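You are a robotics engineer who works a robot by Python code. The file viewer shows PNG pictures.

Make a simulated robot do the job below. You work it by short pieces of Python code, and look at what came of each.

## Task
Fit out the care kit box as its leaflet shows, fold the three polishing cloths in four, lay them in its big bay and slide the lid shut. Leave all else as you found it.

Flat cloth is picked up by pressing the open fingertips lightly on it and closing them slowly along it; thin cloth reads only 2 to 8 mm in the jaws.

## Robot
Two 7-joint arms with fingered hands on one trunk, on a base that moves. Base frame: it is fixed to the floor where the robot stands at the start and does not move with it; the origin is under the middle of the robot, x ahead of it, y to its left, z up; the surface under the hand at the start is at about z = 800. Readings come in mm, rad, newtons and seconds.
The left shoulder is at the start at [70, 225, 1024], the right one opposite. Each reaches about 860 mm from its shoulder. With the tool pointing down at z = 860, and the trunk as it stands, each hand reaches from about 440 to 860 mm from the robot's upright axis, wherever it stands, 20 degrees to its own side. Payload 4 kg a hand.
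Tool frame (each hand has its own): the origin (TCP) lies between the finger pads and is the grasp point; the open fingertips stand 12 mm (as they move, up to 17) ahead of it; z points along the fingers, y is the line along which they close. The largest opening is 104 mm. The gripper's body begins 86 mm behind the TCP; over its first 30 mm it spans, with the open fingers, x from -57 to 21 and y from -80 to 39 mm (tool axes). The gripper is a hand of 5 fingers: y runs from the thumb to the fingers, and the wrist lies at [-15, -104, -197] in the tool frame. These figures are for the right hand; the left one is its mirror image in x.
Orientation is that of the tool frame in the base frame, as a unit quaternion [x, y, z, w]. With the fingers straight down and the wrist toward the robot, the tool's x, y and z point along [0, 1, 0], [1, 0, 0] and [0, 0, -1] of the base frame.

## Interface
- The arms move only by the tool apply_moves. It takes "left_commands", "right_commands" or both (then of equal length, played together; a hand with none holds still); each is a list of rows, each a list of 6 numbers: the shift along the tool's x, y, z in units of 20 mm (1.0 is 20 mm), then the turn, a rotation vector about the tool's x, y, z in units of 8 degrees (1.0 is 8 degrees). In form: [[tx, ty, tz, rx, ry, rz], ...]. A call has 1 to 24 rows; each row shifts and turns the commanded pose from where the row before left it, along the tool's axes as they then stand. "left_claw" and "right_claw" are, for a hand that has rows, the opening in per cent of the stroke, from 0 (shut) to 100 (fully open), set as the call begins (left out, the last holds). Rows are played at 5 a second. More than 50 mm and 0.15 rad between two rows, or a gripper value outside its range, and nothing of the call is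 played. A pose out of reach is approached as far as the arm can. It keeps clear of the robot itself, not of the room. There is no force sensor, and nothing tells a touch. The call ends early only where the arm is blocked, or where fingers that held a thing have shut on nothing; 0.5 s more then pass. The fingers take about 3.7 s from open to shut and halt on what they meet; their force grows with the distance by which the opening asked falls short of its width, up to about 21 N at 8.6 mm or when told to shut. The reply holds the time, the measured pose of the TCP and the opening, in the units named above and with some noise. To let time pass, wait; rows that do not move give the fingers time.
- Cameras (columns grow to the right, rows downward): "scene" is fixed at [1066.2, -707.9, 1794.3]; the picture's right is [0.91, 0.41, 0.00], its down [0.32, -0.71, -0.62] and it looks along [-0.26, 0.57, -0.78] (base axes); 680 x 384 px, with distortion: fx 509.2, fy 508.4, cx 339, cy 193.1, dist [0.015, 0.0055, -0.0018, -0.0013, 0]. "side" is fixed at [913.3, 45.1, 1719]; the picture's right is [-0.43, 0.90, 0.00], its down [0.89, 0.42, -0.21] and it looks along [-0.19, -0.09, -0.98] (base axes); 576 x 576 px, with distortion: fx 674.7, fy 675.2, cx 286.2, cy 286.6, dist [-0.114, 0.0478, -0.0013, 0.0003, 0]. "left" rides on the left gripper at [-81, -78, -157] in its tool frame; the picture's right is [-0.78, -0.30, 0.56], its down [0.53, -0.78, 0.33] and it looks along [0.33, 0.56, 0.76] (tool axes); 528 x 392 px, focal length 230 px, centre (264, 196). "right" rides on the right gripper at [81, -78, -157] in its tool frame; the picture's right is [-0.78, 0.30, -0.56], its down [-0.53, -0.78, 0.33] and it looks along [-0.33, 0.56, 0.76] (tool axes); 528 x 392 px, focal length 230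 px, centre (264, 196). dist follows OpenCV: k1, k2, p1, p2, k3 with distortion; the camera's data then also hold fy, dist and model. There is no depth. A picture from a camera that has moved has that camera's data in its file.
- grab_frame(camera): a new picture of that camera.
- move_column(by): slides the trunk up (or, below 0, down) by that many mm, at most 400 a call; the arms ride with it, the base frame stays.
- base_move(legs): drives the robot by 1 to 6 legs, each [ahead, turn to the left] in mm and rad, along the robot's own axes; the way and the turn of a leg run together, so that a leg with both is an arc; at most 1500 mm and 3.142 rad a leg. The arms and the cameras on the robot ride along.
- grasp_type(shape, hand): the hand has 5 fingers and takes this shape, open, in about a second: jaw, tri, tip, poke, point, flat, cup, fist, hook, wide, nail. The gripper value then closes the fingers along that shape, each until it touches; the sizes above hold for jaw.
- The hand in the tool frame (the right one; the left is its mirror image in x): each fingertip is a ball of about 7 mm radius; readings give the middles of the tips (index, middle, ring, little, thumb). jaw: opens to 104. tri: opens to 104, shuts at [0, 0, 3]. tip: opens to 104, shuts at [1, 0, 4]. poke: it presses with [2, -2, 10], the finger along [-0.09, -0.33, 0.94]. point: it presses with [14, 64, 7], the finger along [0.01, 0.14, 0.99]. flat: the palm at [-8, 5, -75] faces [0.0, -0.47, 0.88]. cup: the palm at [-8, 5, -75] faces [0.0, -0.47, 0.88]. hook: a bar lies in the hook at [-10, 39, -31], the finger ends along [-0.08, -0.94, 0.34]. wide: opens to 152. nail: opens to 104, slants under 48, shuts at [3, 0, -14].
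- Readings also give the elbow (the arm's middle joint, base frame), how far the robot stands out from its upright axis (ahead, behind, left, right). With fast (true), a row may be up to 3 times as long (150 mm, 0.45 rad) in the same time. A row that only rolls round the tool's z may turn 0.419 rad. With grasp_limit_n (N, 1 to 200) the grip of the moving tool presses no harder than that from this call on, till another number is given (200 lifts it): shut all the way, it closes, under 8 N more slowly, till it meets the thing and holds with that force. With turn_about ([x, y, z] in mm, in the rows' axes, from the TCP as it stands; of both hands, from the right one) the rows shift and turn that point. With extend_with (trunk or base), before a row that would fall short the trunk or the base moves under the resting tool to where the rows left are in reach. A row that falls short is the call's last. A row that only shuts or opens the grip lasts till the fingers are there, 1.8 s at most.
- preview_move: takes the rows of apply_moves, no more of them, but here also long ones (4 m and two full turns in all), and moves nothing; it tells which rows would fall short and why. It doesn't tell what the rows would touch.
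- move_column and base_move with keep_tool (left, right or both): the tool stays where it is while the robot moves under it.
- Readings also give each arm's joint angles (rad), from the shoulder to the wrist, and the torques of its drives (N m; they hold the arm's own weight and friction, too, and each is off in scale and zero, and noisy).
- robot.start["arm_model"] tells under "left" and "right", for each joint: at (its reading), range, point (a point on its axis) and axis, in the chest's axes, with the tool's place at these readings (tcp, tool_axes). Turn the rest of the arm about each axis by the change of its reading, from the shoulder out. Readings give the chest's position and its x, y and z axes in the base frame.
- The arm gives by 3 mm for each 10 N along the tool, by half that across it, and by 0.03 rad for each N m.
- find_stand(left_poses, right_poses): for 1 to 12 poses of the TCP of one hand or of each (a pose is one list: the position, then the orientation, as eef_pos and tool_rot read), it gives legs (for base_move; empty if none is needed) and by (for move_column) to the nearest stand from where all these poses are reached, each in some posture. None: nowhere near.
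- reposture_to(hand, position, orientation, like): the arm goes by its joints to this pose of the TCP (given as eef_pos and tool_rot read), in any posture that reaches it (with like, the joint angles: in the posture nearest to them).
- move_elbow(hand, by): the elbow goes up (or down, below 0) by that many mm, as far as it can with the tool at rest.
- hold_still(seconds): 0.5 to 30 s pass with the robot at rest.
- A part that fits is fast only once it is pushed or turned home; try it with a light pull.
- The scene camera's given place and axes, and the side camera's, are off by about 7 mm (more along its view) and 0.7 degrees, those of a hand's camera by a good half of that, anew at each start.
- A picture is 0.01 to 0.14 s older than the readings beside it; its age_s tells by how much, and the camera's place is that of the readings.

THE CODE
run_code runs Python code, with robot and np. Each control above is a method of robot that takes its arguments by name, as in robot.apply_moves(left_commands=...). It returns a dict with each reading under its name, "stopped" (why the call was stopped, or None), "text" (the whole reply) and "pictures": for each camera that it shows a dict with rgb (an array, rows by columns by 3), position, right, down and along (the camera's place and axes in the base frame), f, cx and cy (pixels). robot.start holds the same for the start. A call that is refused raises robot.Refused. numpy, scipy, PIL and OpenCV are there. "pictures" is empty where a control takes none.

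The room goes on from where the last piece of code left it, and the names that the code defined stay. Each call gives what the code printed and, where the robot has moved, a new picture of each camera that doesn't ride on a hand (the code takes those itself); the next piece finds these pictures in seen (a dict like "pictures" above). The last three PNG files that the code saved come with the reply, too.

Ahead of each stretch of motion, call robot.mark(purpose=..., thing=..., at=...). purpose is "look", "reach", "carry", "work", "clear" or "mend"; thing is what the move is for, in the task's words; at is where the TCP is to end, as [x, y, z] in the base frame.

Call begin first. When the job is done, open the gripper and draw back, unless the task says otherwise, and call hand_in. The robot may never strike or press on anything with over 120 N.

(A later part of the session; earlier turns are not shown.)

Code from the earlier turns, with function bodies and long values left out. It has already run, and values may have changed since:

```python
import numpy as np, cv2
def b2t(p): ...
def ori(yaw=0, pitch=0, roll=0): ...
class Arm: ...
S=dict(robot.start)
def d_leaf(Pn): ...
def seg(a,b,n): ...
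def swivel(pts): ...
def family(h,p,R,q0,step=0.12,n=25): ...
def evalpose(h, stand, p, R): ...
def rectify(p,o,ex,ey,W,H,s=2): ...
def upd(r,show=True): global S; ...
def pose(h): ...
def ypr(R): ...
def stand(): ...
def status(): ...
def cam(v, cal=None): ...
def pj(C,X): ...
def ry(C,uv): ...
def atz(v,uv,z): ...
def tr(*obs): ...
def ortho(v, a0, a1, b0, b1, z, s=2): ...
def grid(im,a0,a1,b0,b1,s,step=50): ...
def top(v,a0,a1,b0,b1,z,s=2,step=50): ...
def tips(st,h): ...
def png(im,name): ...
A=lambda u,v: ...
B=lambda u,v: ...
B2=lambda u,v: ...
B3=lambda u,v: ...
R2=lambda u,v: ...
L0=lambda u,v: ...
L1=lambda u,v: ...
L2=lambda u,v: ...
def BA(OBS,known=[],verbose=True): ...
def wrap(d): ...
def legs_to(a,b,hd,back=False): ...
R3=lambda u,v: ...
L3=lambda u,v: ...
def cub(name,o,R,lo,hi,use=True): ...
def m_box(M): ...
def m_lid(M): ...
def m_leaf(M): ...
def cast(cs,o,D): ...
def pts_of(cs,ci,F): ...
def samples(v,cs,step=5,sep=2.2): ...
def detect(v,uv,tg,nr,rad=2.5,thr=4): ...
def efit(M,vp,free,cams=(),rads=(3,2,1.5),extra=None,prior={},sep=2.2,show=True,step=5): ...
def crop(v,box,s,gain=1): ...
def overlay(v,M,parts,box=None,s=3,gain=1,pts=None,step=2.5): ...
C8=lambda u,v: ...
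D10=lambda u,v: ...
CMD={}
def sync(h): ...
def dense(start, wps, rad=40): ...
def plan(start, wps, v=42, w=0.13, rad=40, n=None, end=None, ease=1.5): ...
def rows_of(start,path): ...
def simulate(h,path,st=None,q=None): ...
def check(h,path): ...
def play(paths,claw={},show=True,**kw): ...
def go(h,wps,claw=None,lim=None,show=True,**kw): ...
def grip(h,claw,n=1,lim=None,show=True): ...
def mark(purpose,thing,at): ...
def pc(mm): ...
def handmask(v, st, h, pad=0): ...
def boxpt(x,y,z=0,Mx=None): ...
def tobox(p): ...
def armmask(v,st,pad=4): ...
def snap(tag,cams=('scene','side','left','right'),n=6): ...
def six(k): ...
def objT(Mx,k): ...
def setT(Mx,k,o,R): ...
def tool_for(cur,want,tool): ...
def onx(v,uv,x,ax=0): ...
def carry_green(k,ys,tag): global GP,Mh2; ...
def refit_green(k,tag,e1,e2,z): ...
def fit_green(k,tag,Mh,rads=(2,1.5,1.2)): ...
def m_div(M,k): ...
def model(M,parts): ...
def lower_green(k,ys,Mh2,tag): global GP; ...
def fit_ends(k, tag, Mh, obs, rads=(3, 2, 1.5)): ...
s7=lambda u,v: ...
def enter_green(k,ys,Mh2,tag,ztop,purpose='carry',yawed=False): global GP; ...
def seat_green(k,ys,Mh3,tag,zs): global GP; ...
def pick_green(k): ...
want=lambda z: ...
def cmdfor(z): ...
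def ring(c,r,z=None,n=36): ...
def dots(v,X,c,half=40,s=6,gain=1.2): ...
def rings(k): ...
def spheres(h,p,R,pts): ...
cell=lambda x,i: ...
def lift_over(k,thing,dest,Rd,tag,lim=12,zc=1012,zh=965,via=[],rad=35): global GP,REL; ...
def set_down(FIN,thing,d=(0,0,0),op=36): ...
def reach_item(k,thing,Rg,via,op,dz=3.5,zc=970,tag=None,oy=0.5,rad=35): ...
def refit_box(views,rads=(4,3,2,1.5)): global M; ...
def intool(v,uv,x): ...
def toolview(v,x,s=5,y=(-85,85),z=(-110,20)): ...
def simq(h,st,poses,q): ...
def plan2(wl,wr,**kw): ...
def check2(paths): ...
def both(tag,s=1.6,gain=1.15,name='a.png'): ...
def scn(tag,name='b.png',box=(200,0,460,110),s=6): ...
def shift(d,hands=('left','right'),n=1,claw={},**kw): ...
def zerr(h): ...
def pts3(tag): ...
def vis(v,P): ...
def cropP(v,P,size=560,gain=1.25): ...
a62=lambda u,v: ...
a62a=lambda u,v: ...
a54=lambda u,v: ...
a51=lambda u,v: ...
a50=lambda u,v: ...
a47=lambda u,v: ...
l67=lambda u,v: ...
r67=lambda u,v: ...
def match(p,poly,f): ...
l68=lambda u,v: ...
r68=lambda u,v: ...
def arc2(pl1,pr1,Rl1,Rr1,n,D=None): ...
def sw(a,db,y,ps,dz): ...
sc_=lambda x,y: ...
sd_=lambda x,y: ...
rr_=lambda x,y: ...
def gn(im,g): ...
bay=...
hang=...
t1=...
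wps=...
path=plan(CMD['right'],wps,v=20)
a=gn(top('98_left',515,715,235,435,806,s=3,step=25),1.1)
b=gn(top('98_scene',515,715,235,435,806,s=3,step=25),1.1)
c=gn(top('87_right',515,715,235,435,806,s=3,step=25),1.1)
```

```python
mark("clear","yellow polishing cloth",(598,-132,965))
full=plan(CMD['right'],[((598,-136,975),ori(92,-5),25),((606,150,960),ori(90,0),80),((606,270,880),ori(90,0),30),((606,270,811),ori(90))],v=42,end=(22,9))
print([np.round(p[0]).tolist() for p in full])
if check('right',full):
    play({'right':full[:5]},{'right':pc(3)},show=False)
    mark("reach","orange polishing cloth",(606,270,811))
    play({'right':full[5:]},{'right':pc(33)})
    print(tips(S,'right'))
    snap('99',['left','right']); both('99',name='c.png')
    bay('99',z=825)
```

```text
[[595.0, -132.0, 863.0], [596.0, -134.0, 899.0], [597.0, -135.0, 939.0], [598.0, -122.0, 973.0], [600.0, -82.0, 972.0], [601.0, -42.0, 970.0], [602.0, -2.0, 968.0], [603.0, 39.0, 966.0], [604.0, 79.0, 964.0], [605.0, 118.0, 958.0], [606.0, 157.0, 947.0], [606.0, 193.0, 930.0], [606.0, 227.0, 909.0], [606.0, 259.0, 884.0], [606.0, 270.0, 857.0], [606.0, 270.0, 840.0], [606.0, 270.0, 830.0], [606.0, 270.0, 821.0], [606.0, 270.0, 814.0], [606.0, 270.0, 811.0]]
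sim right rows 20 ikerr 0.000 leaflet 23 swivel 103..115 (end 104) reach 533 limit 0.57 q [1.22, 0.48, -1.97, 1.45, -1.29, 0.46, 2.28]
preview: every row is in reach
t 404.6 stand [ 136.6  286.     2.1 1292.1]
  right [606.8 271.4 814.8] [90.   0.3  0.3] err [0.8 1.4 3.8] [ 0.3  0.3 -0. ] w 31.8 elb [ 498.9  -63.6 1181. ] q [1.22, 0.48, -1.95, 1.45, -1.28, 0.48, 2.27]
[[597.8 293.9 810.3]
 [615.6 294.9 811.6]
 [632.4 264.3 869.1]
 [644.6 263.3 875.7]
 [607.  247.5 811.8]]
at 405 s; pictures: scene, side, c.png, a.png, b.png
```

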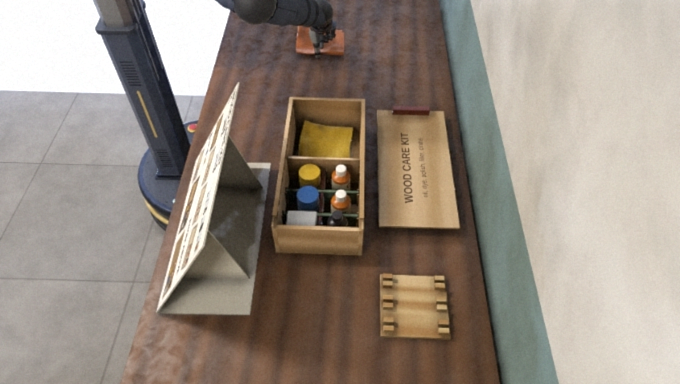

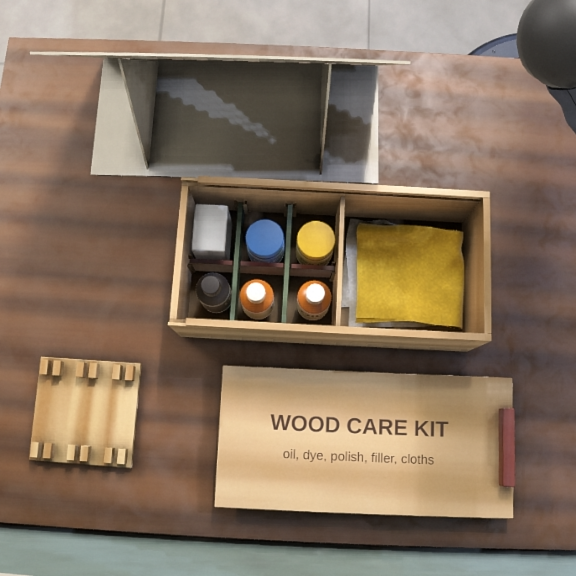

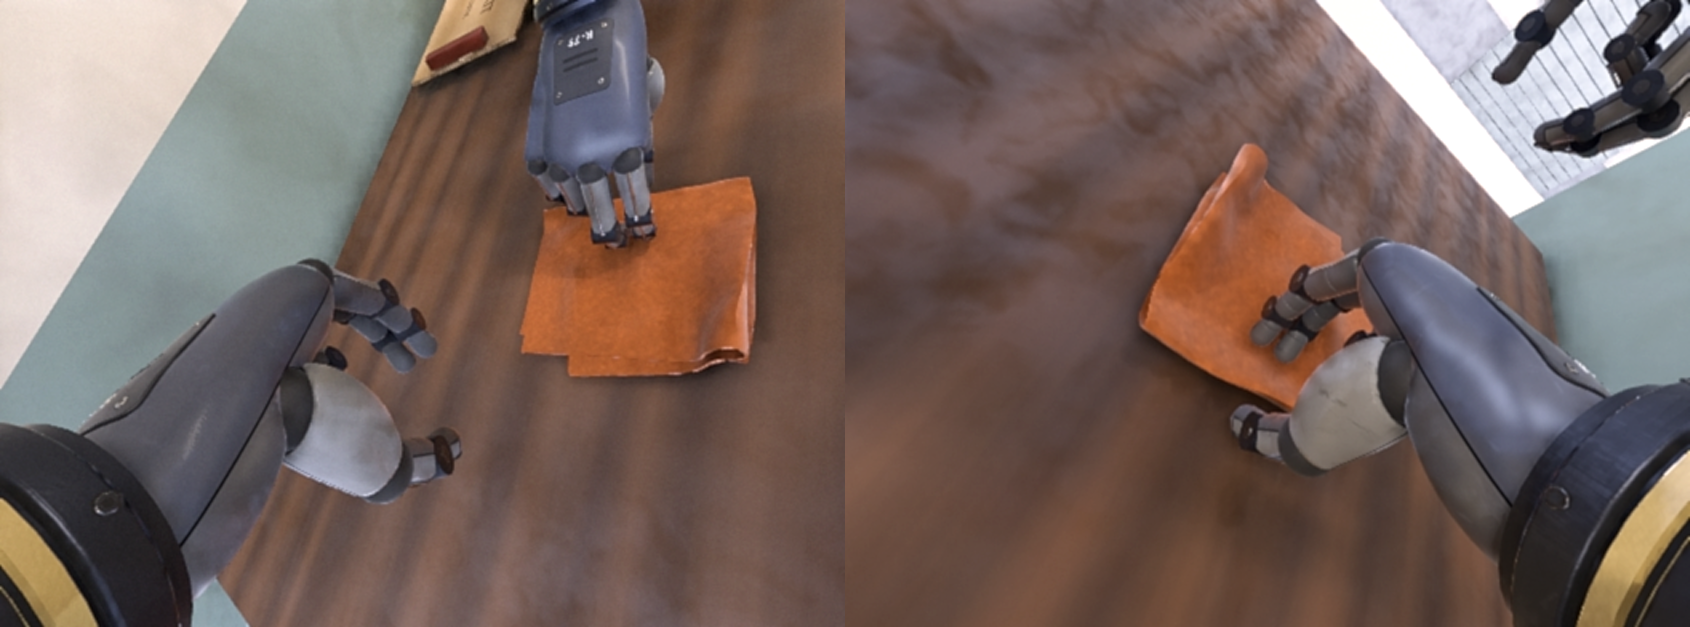

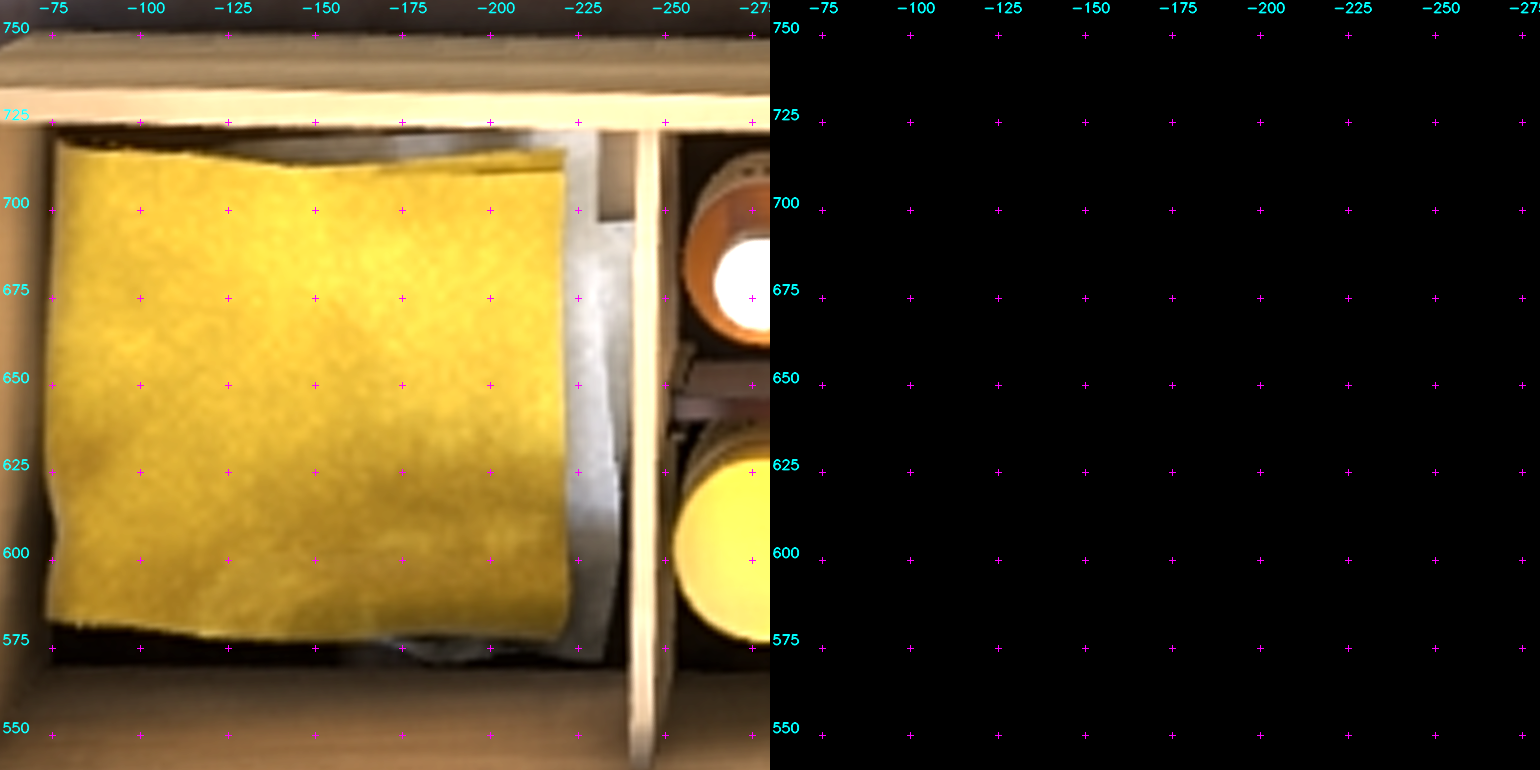

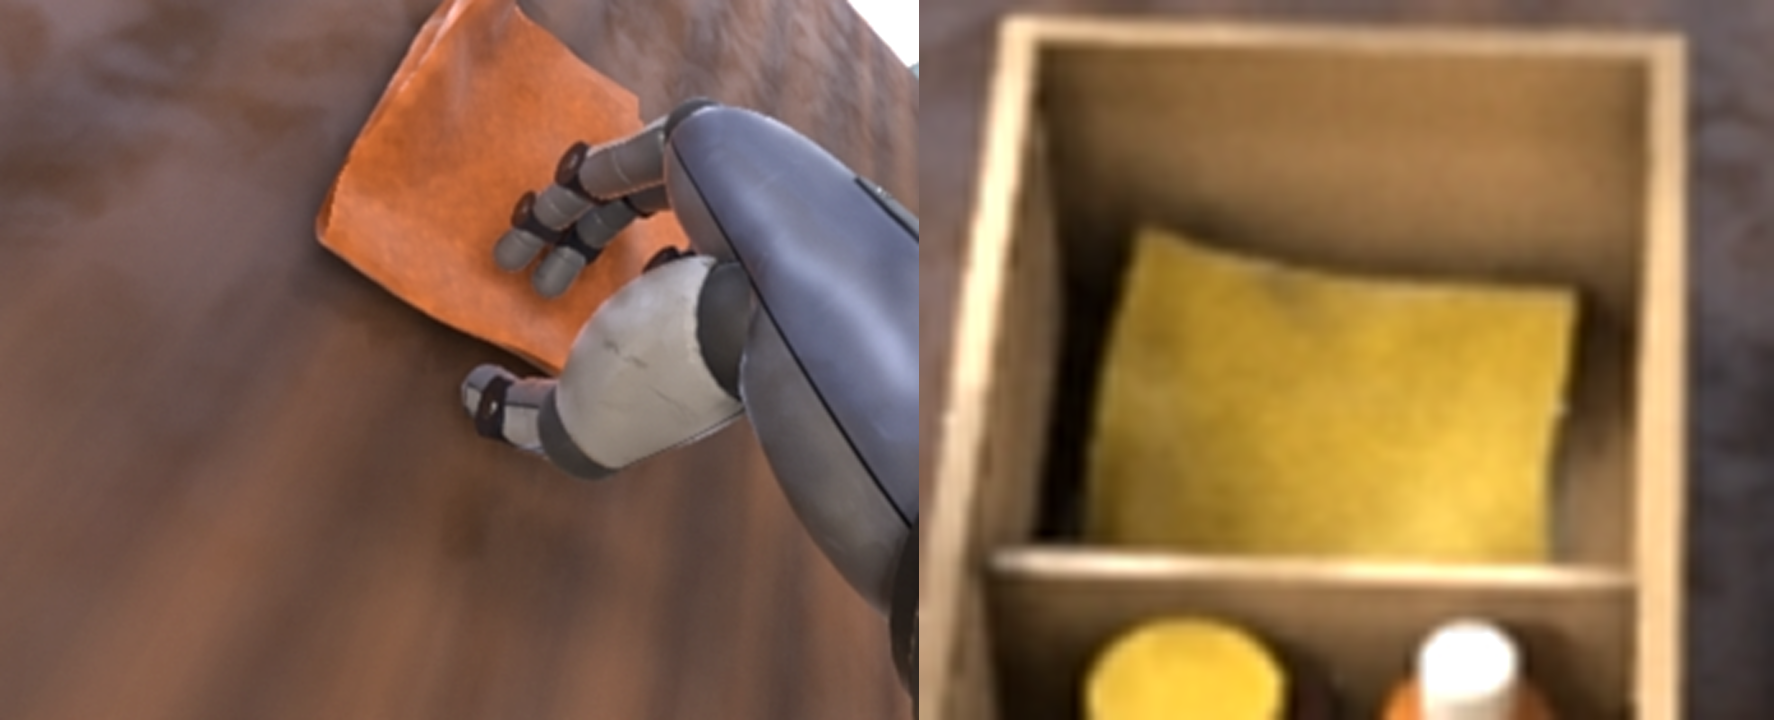

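```python
def sdp(tag,a,b,z=825): return (tag+'_side',pj(cam(tag+'_side'),[[a,b,z]])[0])
def scp(tag,x,y): return (tag+'_scene',(280+(x-919)/9-.5,95+y/9-.5))
print('near-left',tr(sdp('99',583,-73.5),scp('99',1140,228)))
print('far-left',tr(sdp('99',719,-76.5),scp('99',1578,293)))
p0,R0=CMD['right']
play({'right':[(p0,R0)]*7},{'right':0},True,grasp_limit_n=12)
mark("carry","orange polishing cloth",(646,-118,885))
go('right',[((607,278,865),ori(90))],v=18)
snap('100',['left','right','scene'])
both('100'); scn('100')
```

```text
near-left (array([591. , -80.3, 850.1]), [0.2, 0.2])
far-left (array([719.4, -76.3, 823.8]), [0.6, 0.6])
t 407.9 stand [ 136.7  285.7    2.1 1292. ]
  right [606.8 271.1 814.3] [90.   0.2  0.2] err [0.8 1.1 3.3] [ 0.2  0.2 -0. ] w 0.0 elb [ 499.3  -62.7 1181. ] q [1.22, 0.48, -1.95, 1.45, -1.29, 0.47, 2.28]
t 409.2 stand [ 137.   285.9    2.1 1292. ]
  right [607.8 279.  867.5] [90.   0.1  0.3] err [0.8 1.  2.5] [ 0.1  0.3 -0. ] w 0.0 elb [ 508.3  -69.7 1218. ] q [1.35, 0.51, -1.97, 1.57, -1.32, 0.5, 2.42]
at 409 s; pictures: scene, side, a.png, b.png
```

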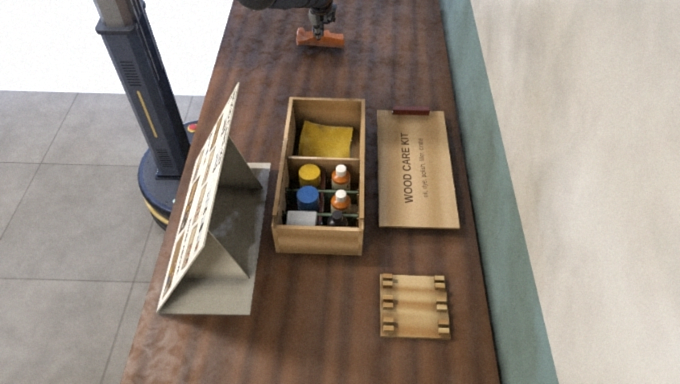

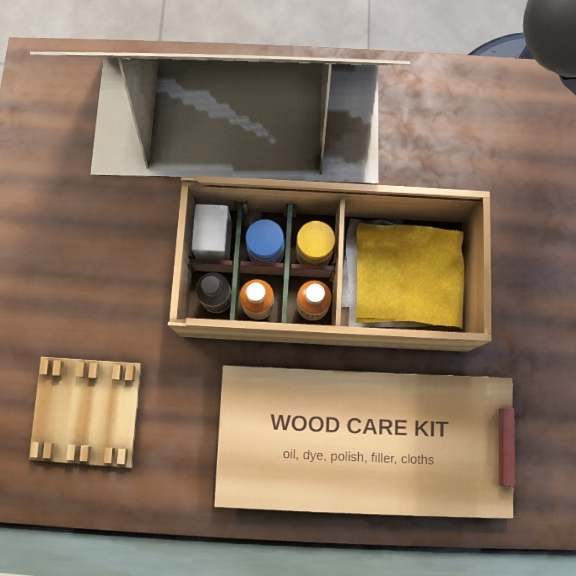

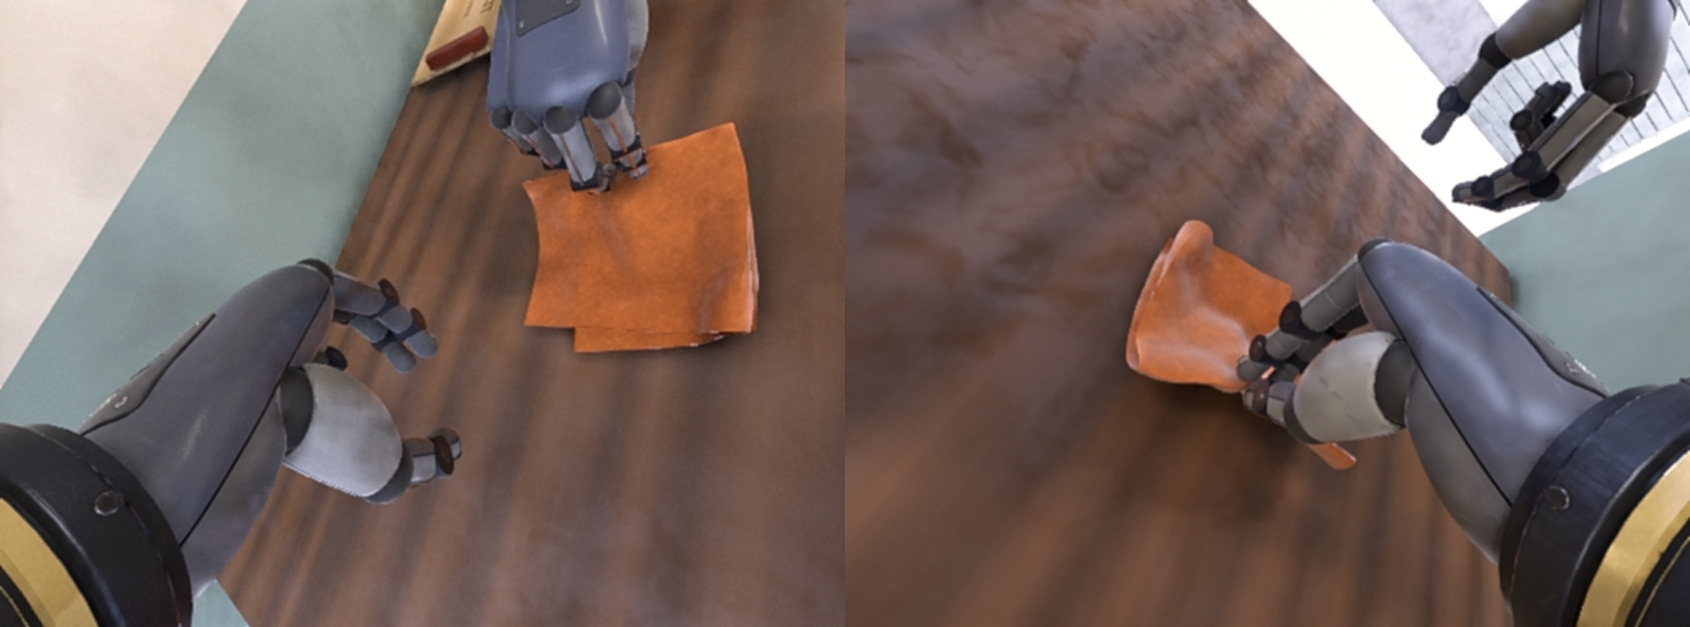

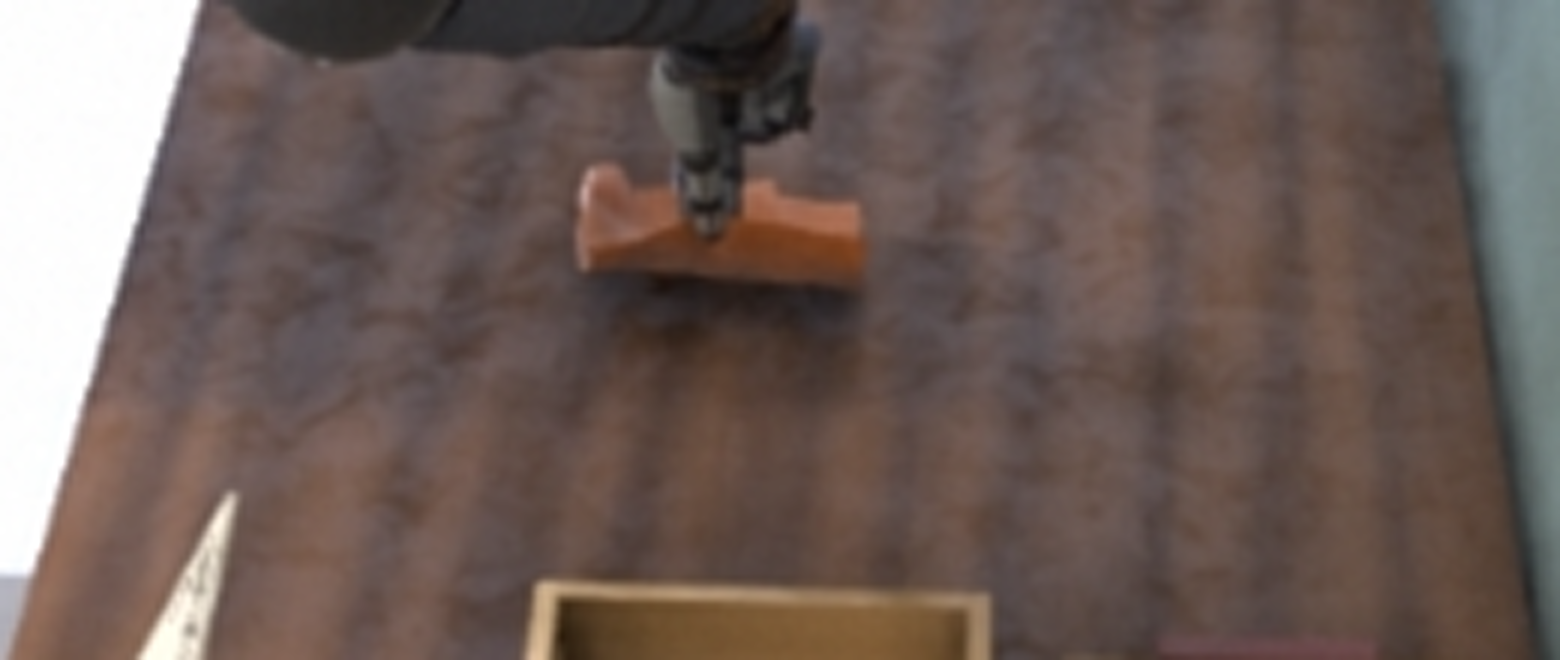

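```python
wps=[((612,272,945),ori(90,-2)),((644,60,1035),ori(89.4,-8),90),((644,-130,1035),ori(89.4,-14),60),((644,-246,977),ori(89.4,-20))]
path=plan(CMD['right'],wps,v=40,end=(50,18))
nxt=plan(path[-1],[((645,-208,956),ori(87,-17)),((646,-152,918),ori(81,-7)),((646,-113,888),ori(75,4))],v=16)
simulate('right',path+nxt)
if check('right',path):
    play({'right':path})
    hang('101')
```

```text
sim right rows 31 ikerr 0.000 leaflet 45 swivel 100..114 (end 114) reach 567 limit 0.49 q [1.26, 1.16, -1.84, 1.19, -0.61, 0.96, 1.39]
sim right rows 19 ikerr 0.000 leaflet 113 swivel 100..108 (end 108) reach 567 limit 0.49 q [1.6, 1.19, -1.95, 1.1, -1.09, 1.3, 1.4]
preview: every row is in reach
t 413.6 stand [ 137.2  285.8    2.1 1290. ]
  right [ 644.9 -245.3  979. ] [ 89.4 -20.    0.4] err [0.9 0.7 2. ] [ 0.   0.3 -0.2] w 0.0 elb [ 365.2 -231.1 1287. ] q [1.6, 1.19, -1.93, 1.1, -1.1, 1.32, 1.42]
at 414 s; pictures: scene, side, a.png, c.png
```

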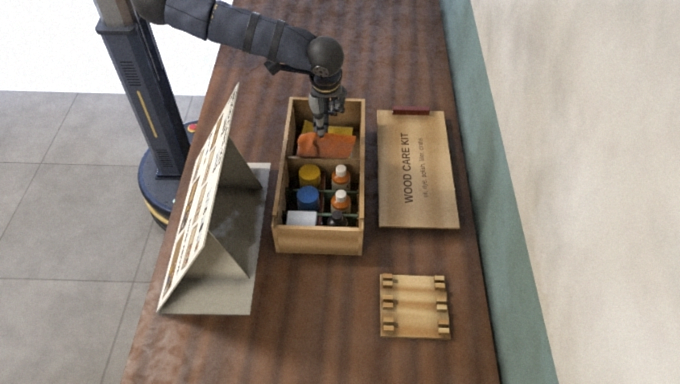

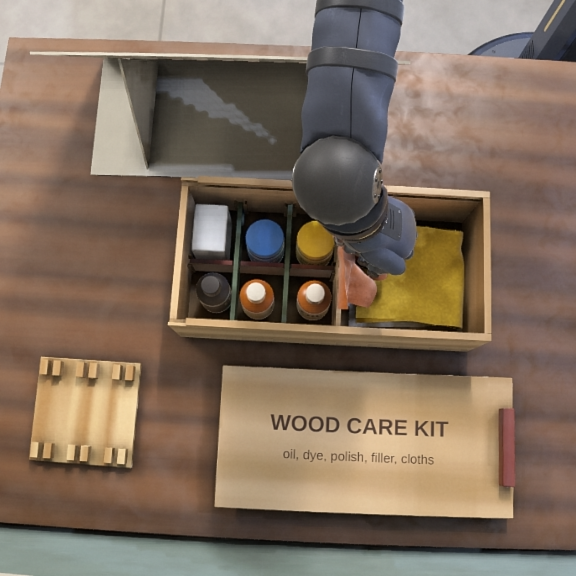

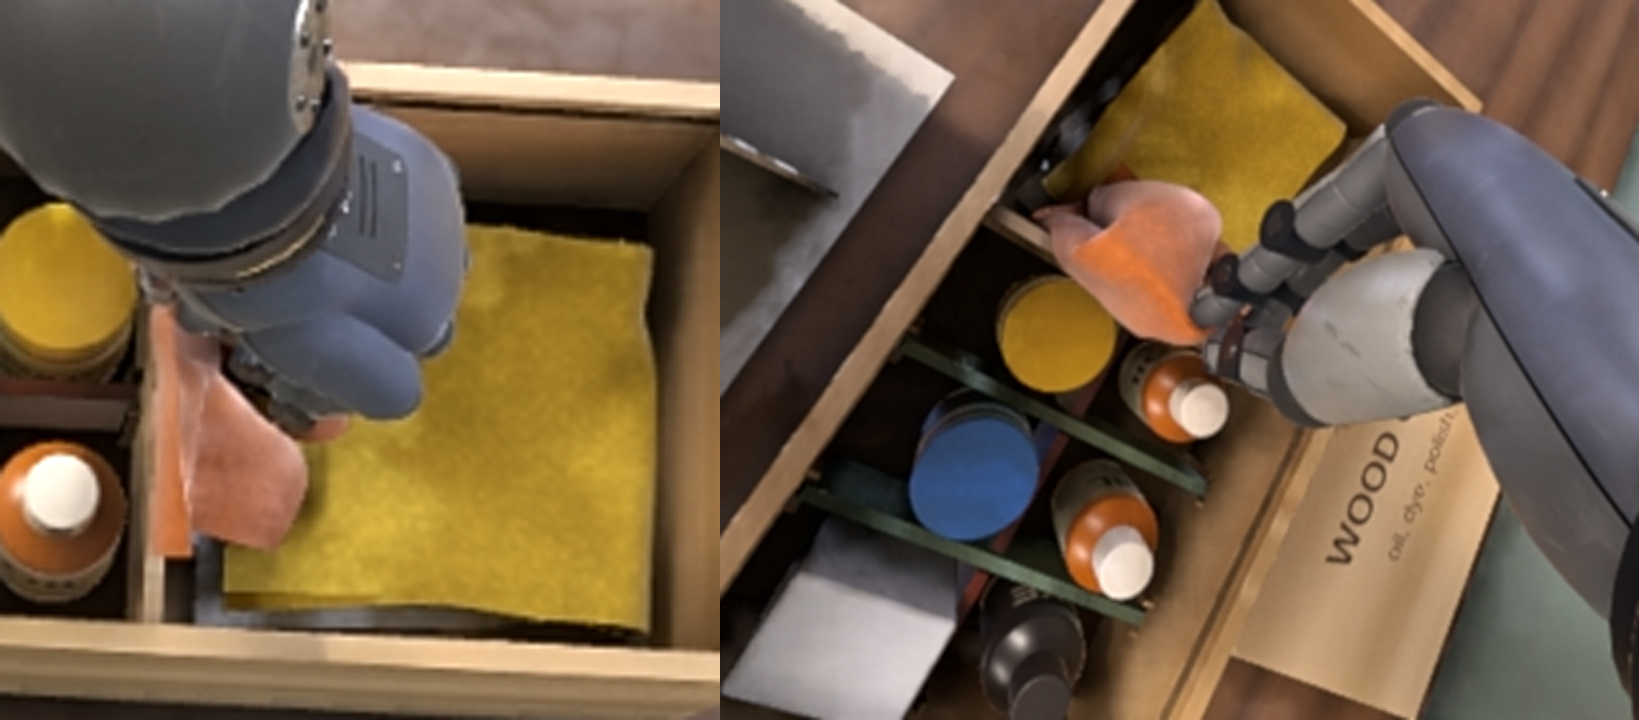

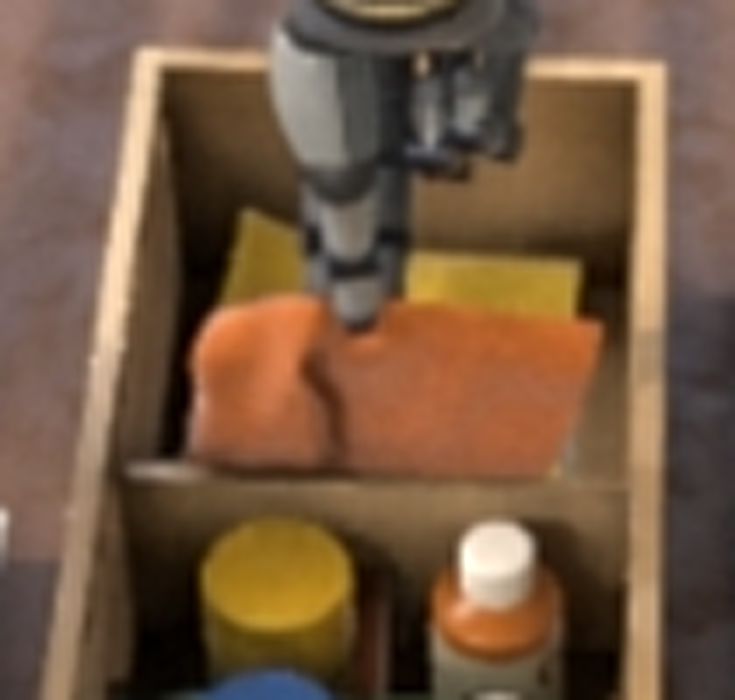

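```python
a=crop('101_side',(330,235,410,325),10,1.2); b=crop('101_right',(165,160,285,260),9,1.4)
png(np.hstack([a,b]),'a.png')
a=gn(top('101_side',560,740,-280,-130,835,s=4,step=25),1.2); b=gn(top('101_right',560,740,-280,-130,835,s=4,step=25),1.5)
png(np.hstack([a,b]),'b.png')
```

```text
at 414 s; pictures: a.png, b.png
```

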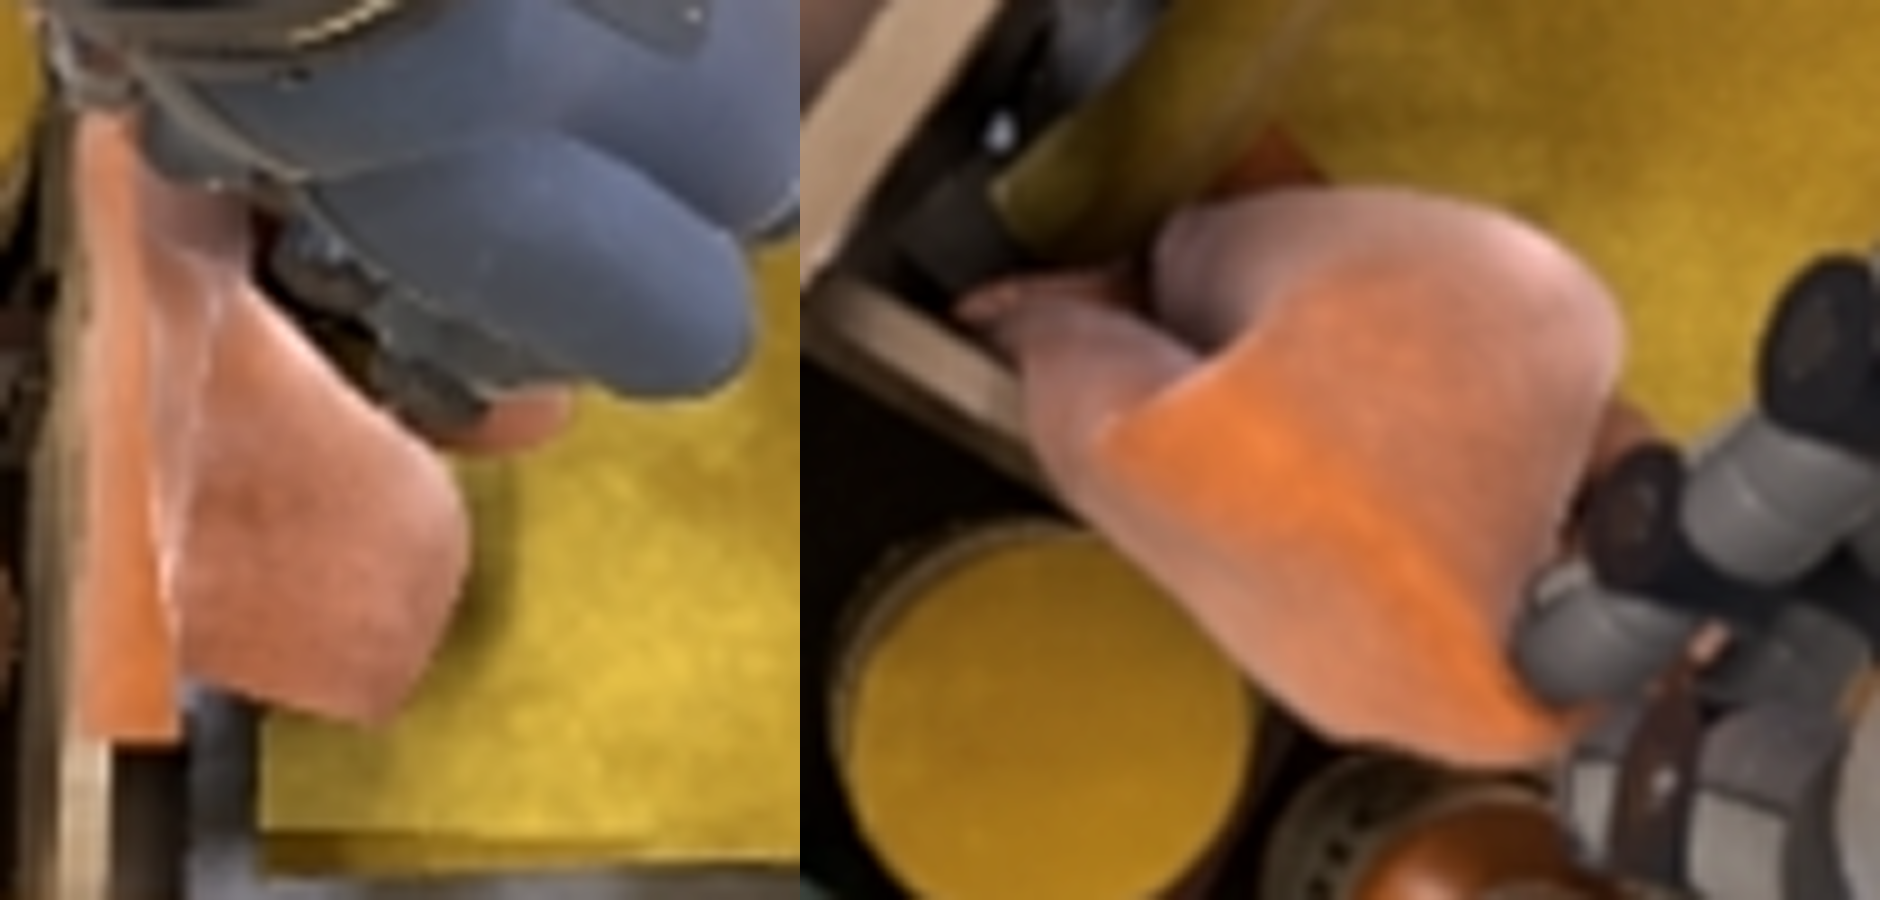

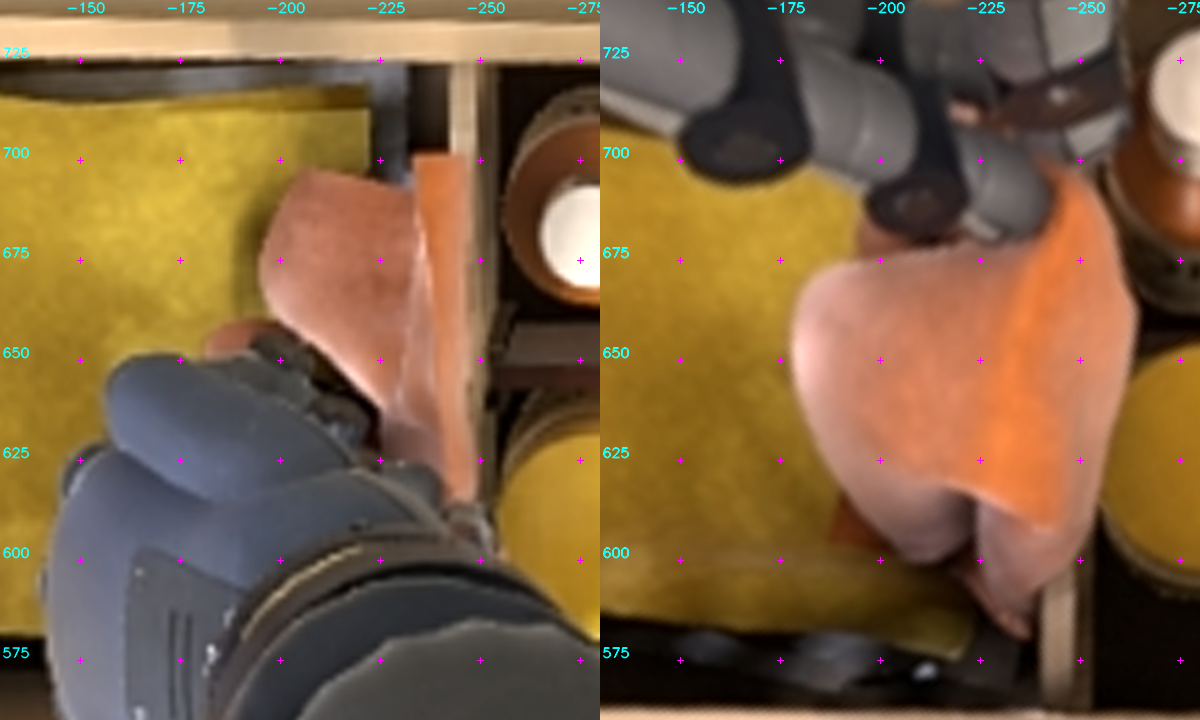

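```python
path=plan(CMD['right'],[((644,-272,996),ori(89.4,-25))],v=12)
if check('right',path):
    play({'right':path})
    snap('102',['side','right','scene'])
    a=crop('102_side',(320,235,400,325),10,1.2); b=crop('102_right',(165,150,285,250),9,1.4)
    png(np.hstack([a,b]),'a.png')
    a=gn(top('102_side',560,740,-280,-130,835,s=4,step=25),1.2); b=gn(top('102_right',560,740,-280,-130,835,s=4,step=25),1.5)
    png(np.hstack([a,b,crop('102_scene',(280,105,370,185),9,1.3)]),'b.png')
```

```text
sim right rows 5 ikerr 0.000 leaflet 114 swivel 106..107 (end 106) reach 568 limit 0.62 q [1.65, 1.2, -1.95, 1.09, -1.19, 1.34, 1.43]
preview: every row is in reach
t 415.1 stand [ 137.3  285.7    2.1 1290. ]
  right [ 645.2 -271.6  997.2] [ 89.4 -24.8  -0. ] err [1.2 0.4 1.2] [ 0.2 -0.  -0. ] w 0.0 elb [ 362.2 -233.1 1293. ] q [1.65, 1.2, -1.94, 1.09, -1.19, 1.35, 1.43]
at 415 s; pictures: scene, side, a.png
```

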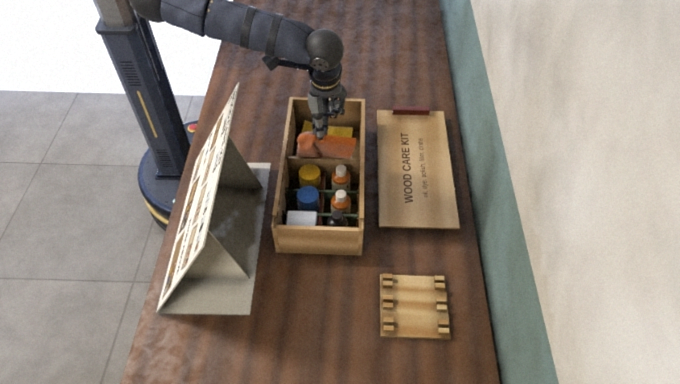

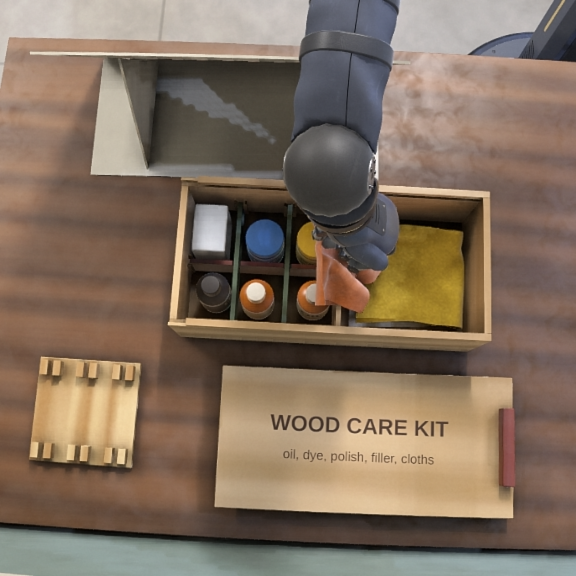

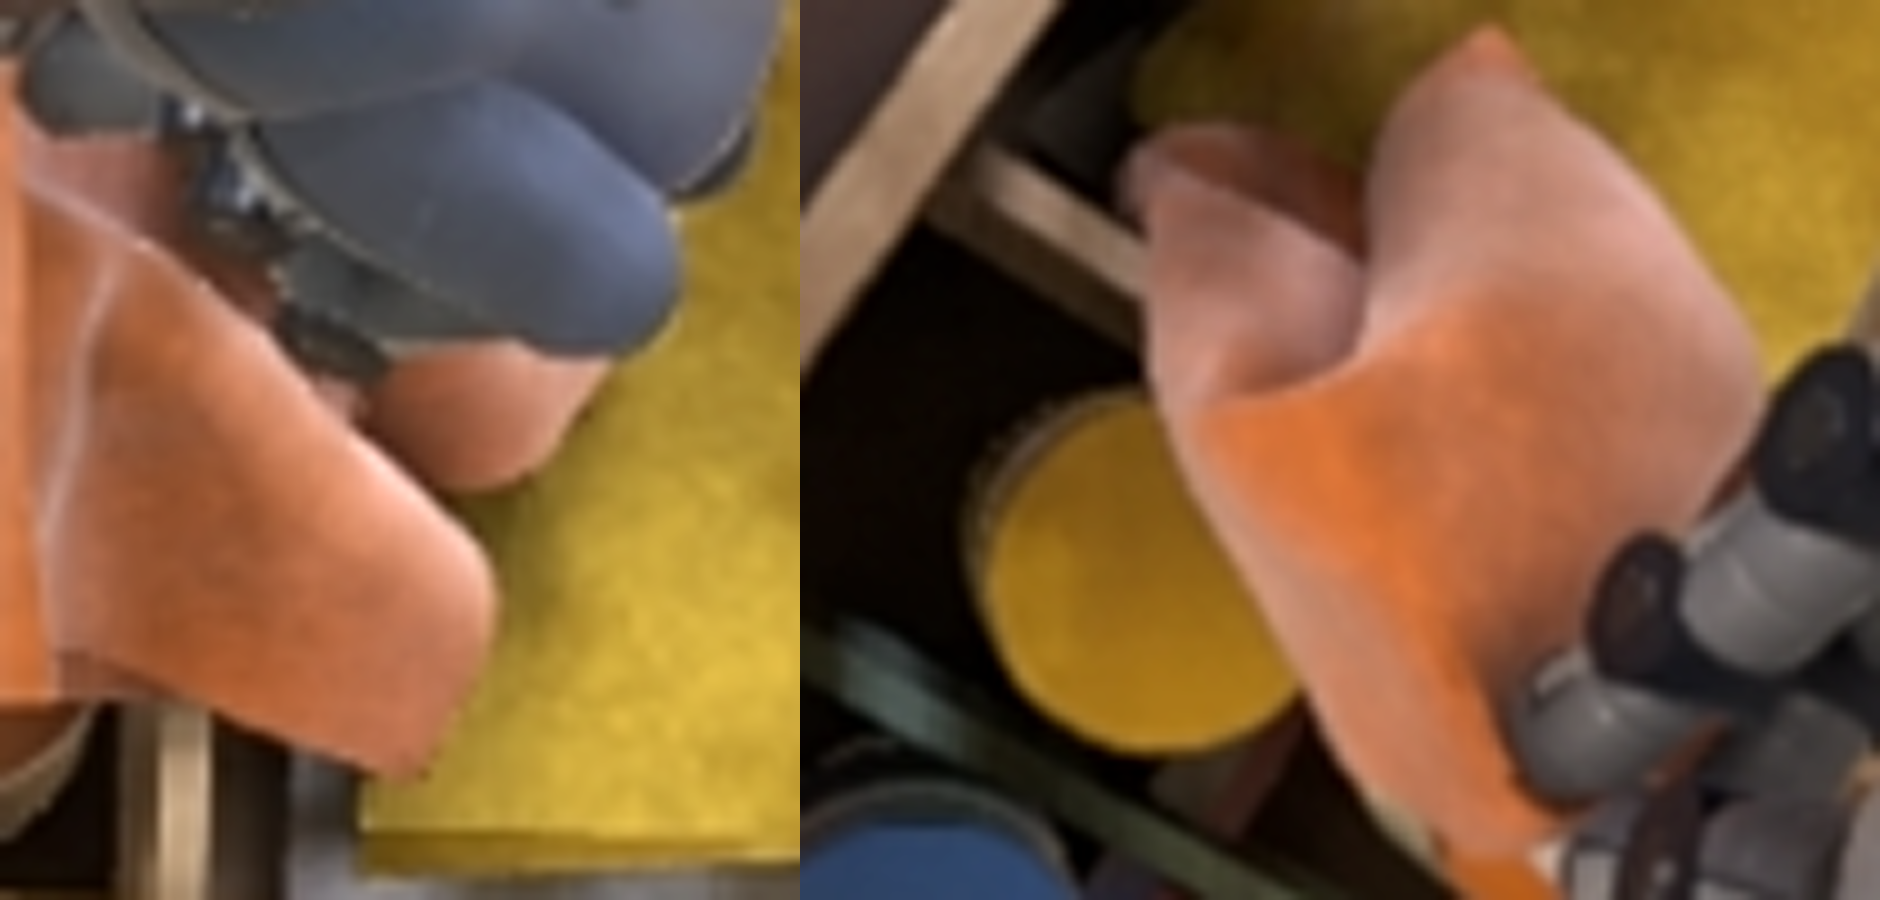

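```python
path=plan(CMD['right'],[((643,-180,1012),ori(89.4,-12),60),((642,-76,1003),ori(89.4,4))],v=26,end=(25,14))
for pe in (-4,-10,-16):
    nxt=plan(path[-1],[((642,-100,978),ori(89.4,4)),((642,-160,928),ori(89.4,-2)),((642,-212,878),ori(89.4,pe))],v=16)
    simulate('right',path+nxt)
if check('right',path):
    play({'right':path})
    snap('103',['side','right','scene'])
    a=crop('103_side',(400,200,520,340),6,1.2); b=crop('103_right',(130,170,340,338),5,1.4)
    png(np.hstack([a,b]),'a.png')
    png(crop('103_scene',(280,65,375,165),8,1.3),'b.png')
```

```text
sim right rows 25 ikerr 0.000 leaflet 61 swivel 103..118 (end 118) reach 610 limit 0.63 q [1.25, 1.03, -1.86, 0.76, -0.68, 1.3, 1.06]
sim right rows 25 ikerr 0.000 leaflet 62 swivel 103..117 (end 117) reach 594 limit 0.63 q [1.31, 1.07, -1.91, 0.9, -0.8, 1.19, 1.17]
sim right rows 25 ikerr 0.000 leaflet 63 swivel 103..117 (end 117) reach 579 limit 0.61 q [1.36, 1.09, -1.95, 1.01, -0.92, 1.11, 1.3]
sim right rows 11 ikerr 0.000 leaflet 111 swivel 103..105 (end 103) reach 565 limit 0.63 q [1.54, 1.21, -1.84, 1.38, -0.77, 1.22, 1.53]
preview: every row is in reach
t 418.0 stand [ 137.2  285.7    2.1 1289.9]
  right [ 643.   -74.9 1004.7] [89.5  4.1  0.2] err [1.  1.1 1.7] [0.1 0.2 0.2] w 0.0 elb [ 362.6 -232.2 1282. ] q [1.55, 1.2, -1.85, 1.37, -0.76, 1.22, 1.53]
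at 419 s; pictures: scene, side, a.png, b.png
```

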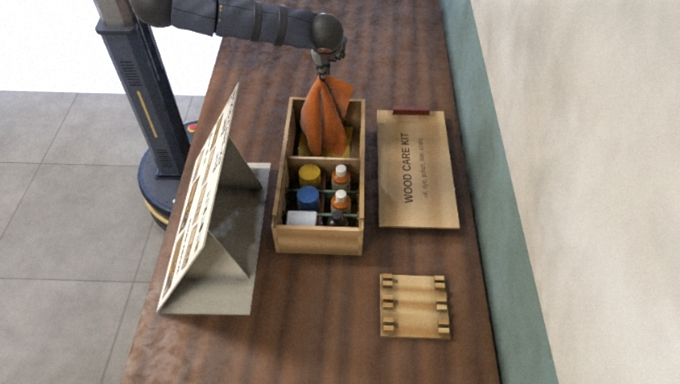

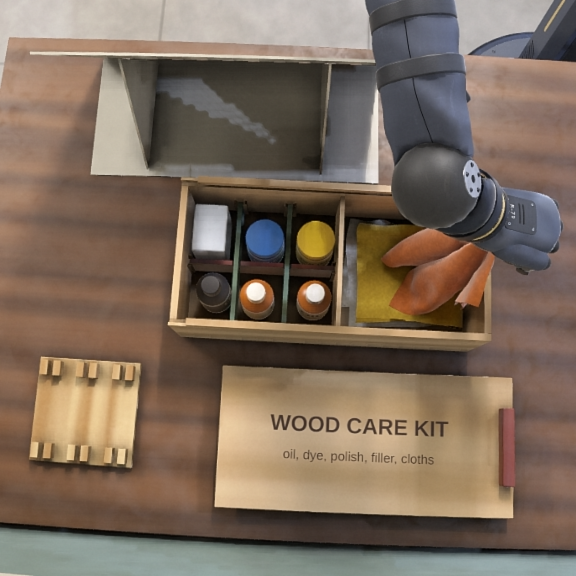

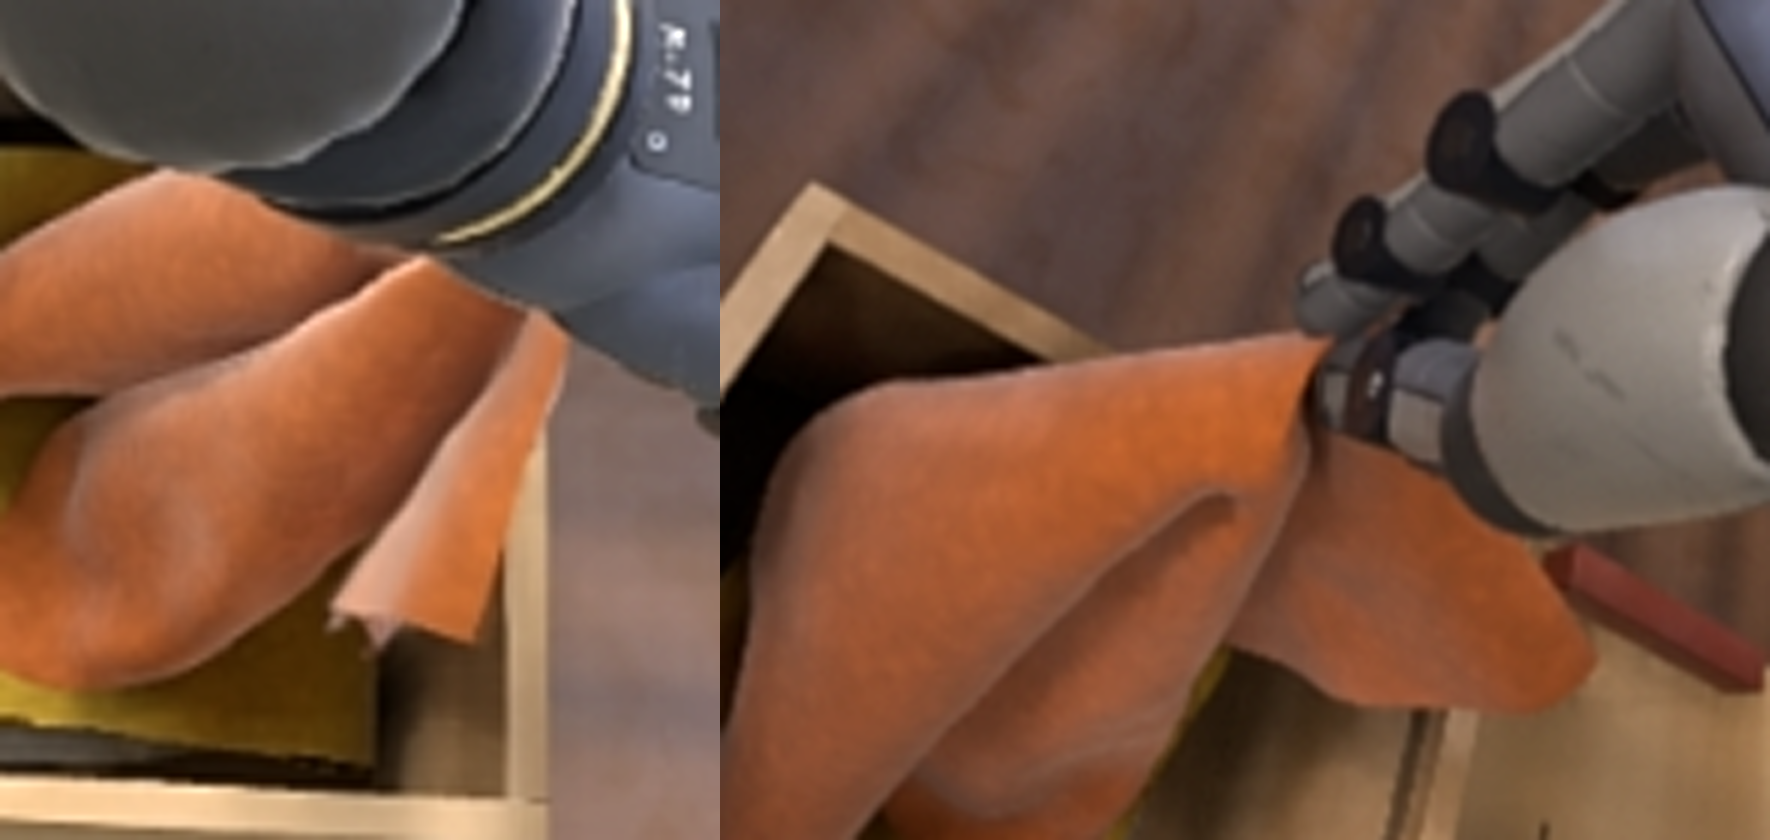

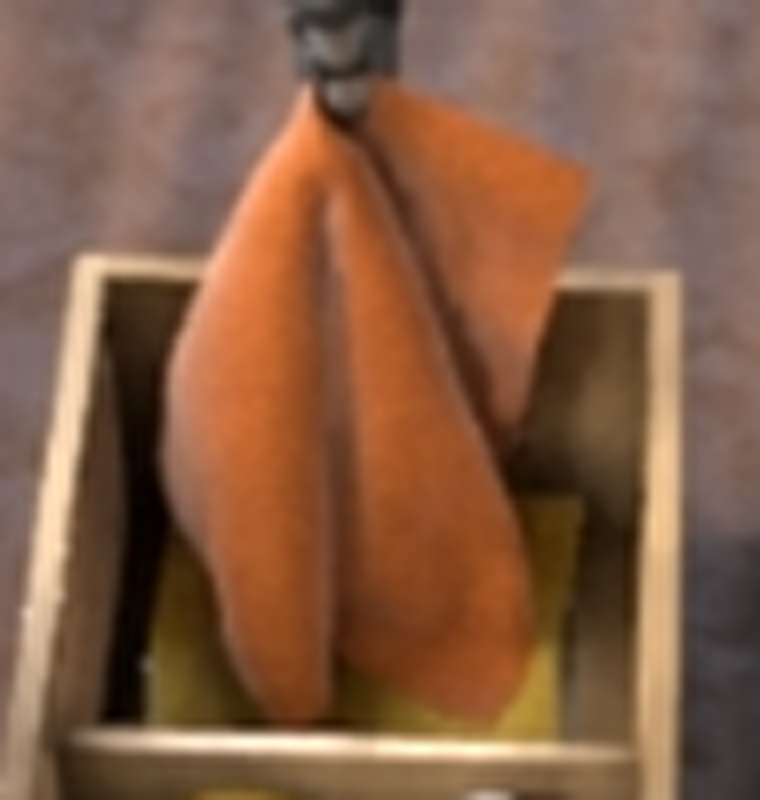

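```python
snap('103',['left'])
a=crop('103_side',(365,205,510,335),7,1.2)
png(a,'a.png')
png(crop('103_right',(60,160,360,392),5,1.4),'b.png')
png(np.hstack([crop('103_scene',(290,65,365,165),10,1.4),crop('101_scene',(290,90,365,190),10,1.4)]),'c.png')
```

```text
at 419 s; pictures: a.png, b.png, c.png
```

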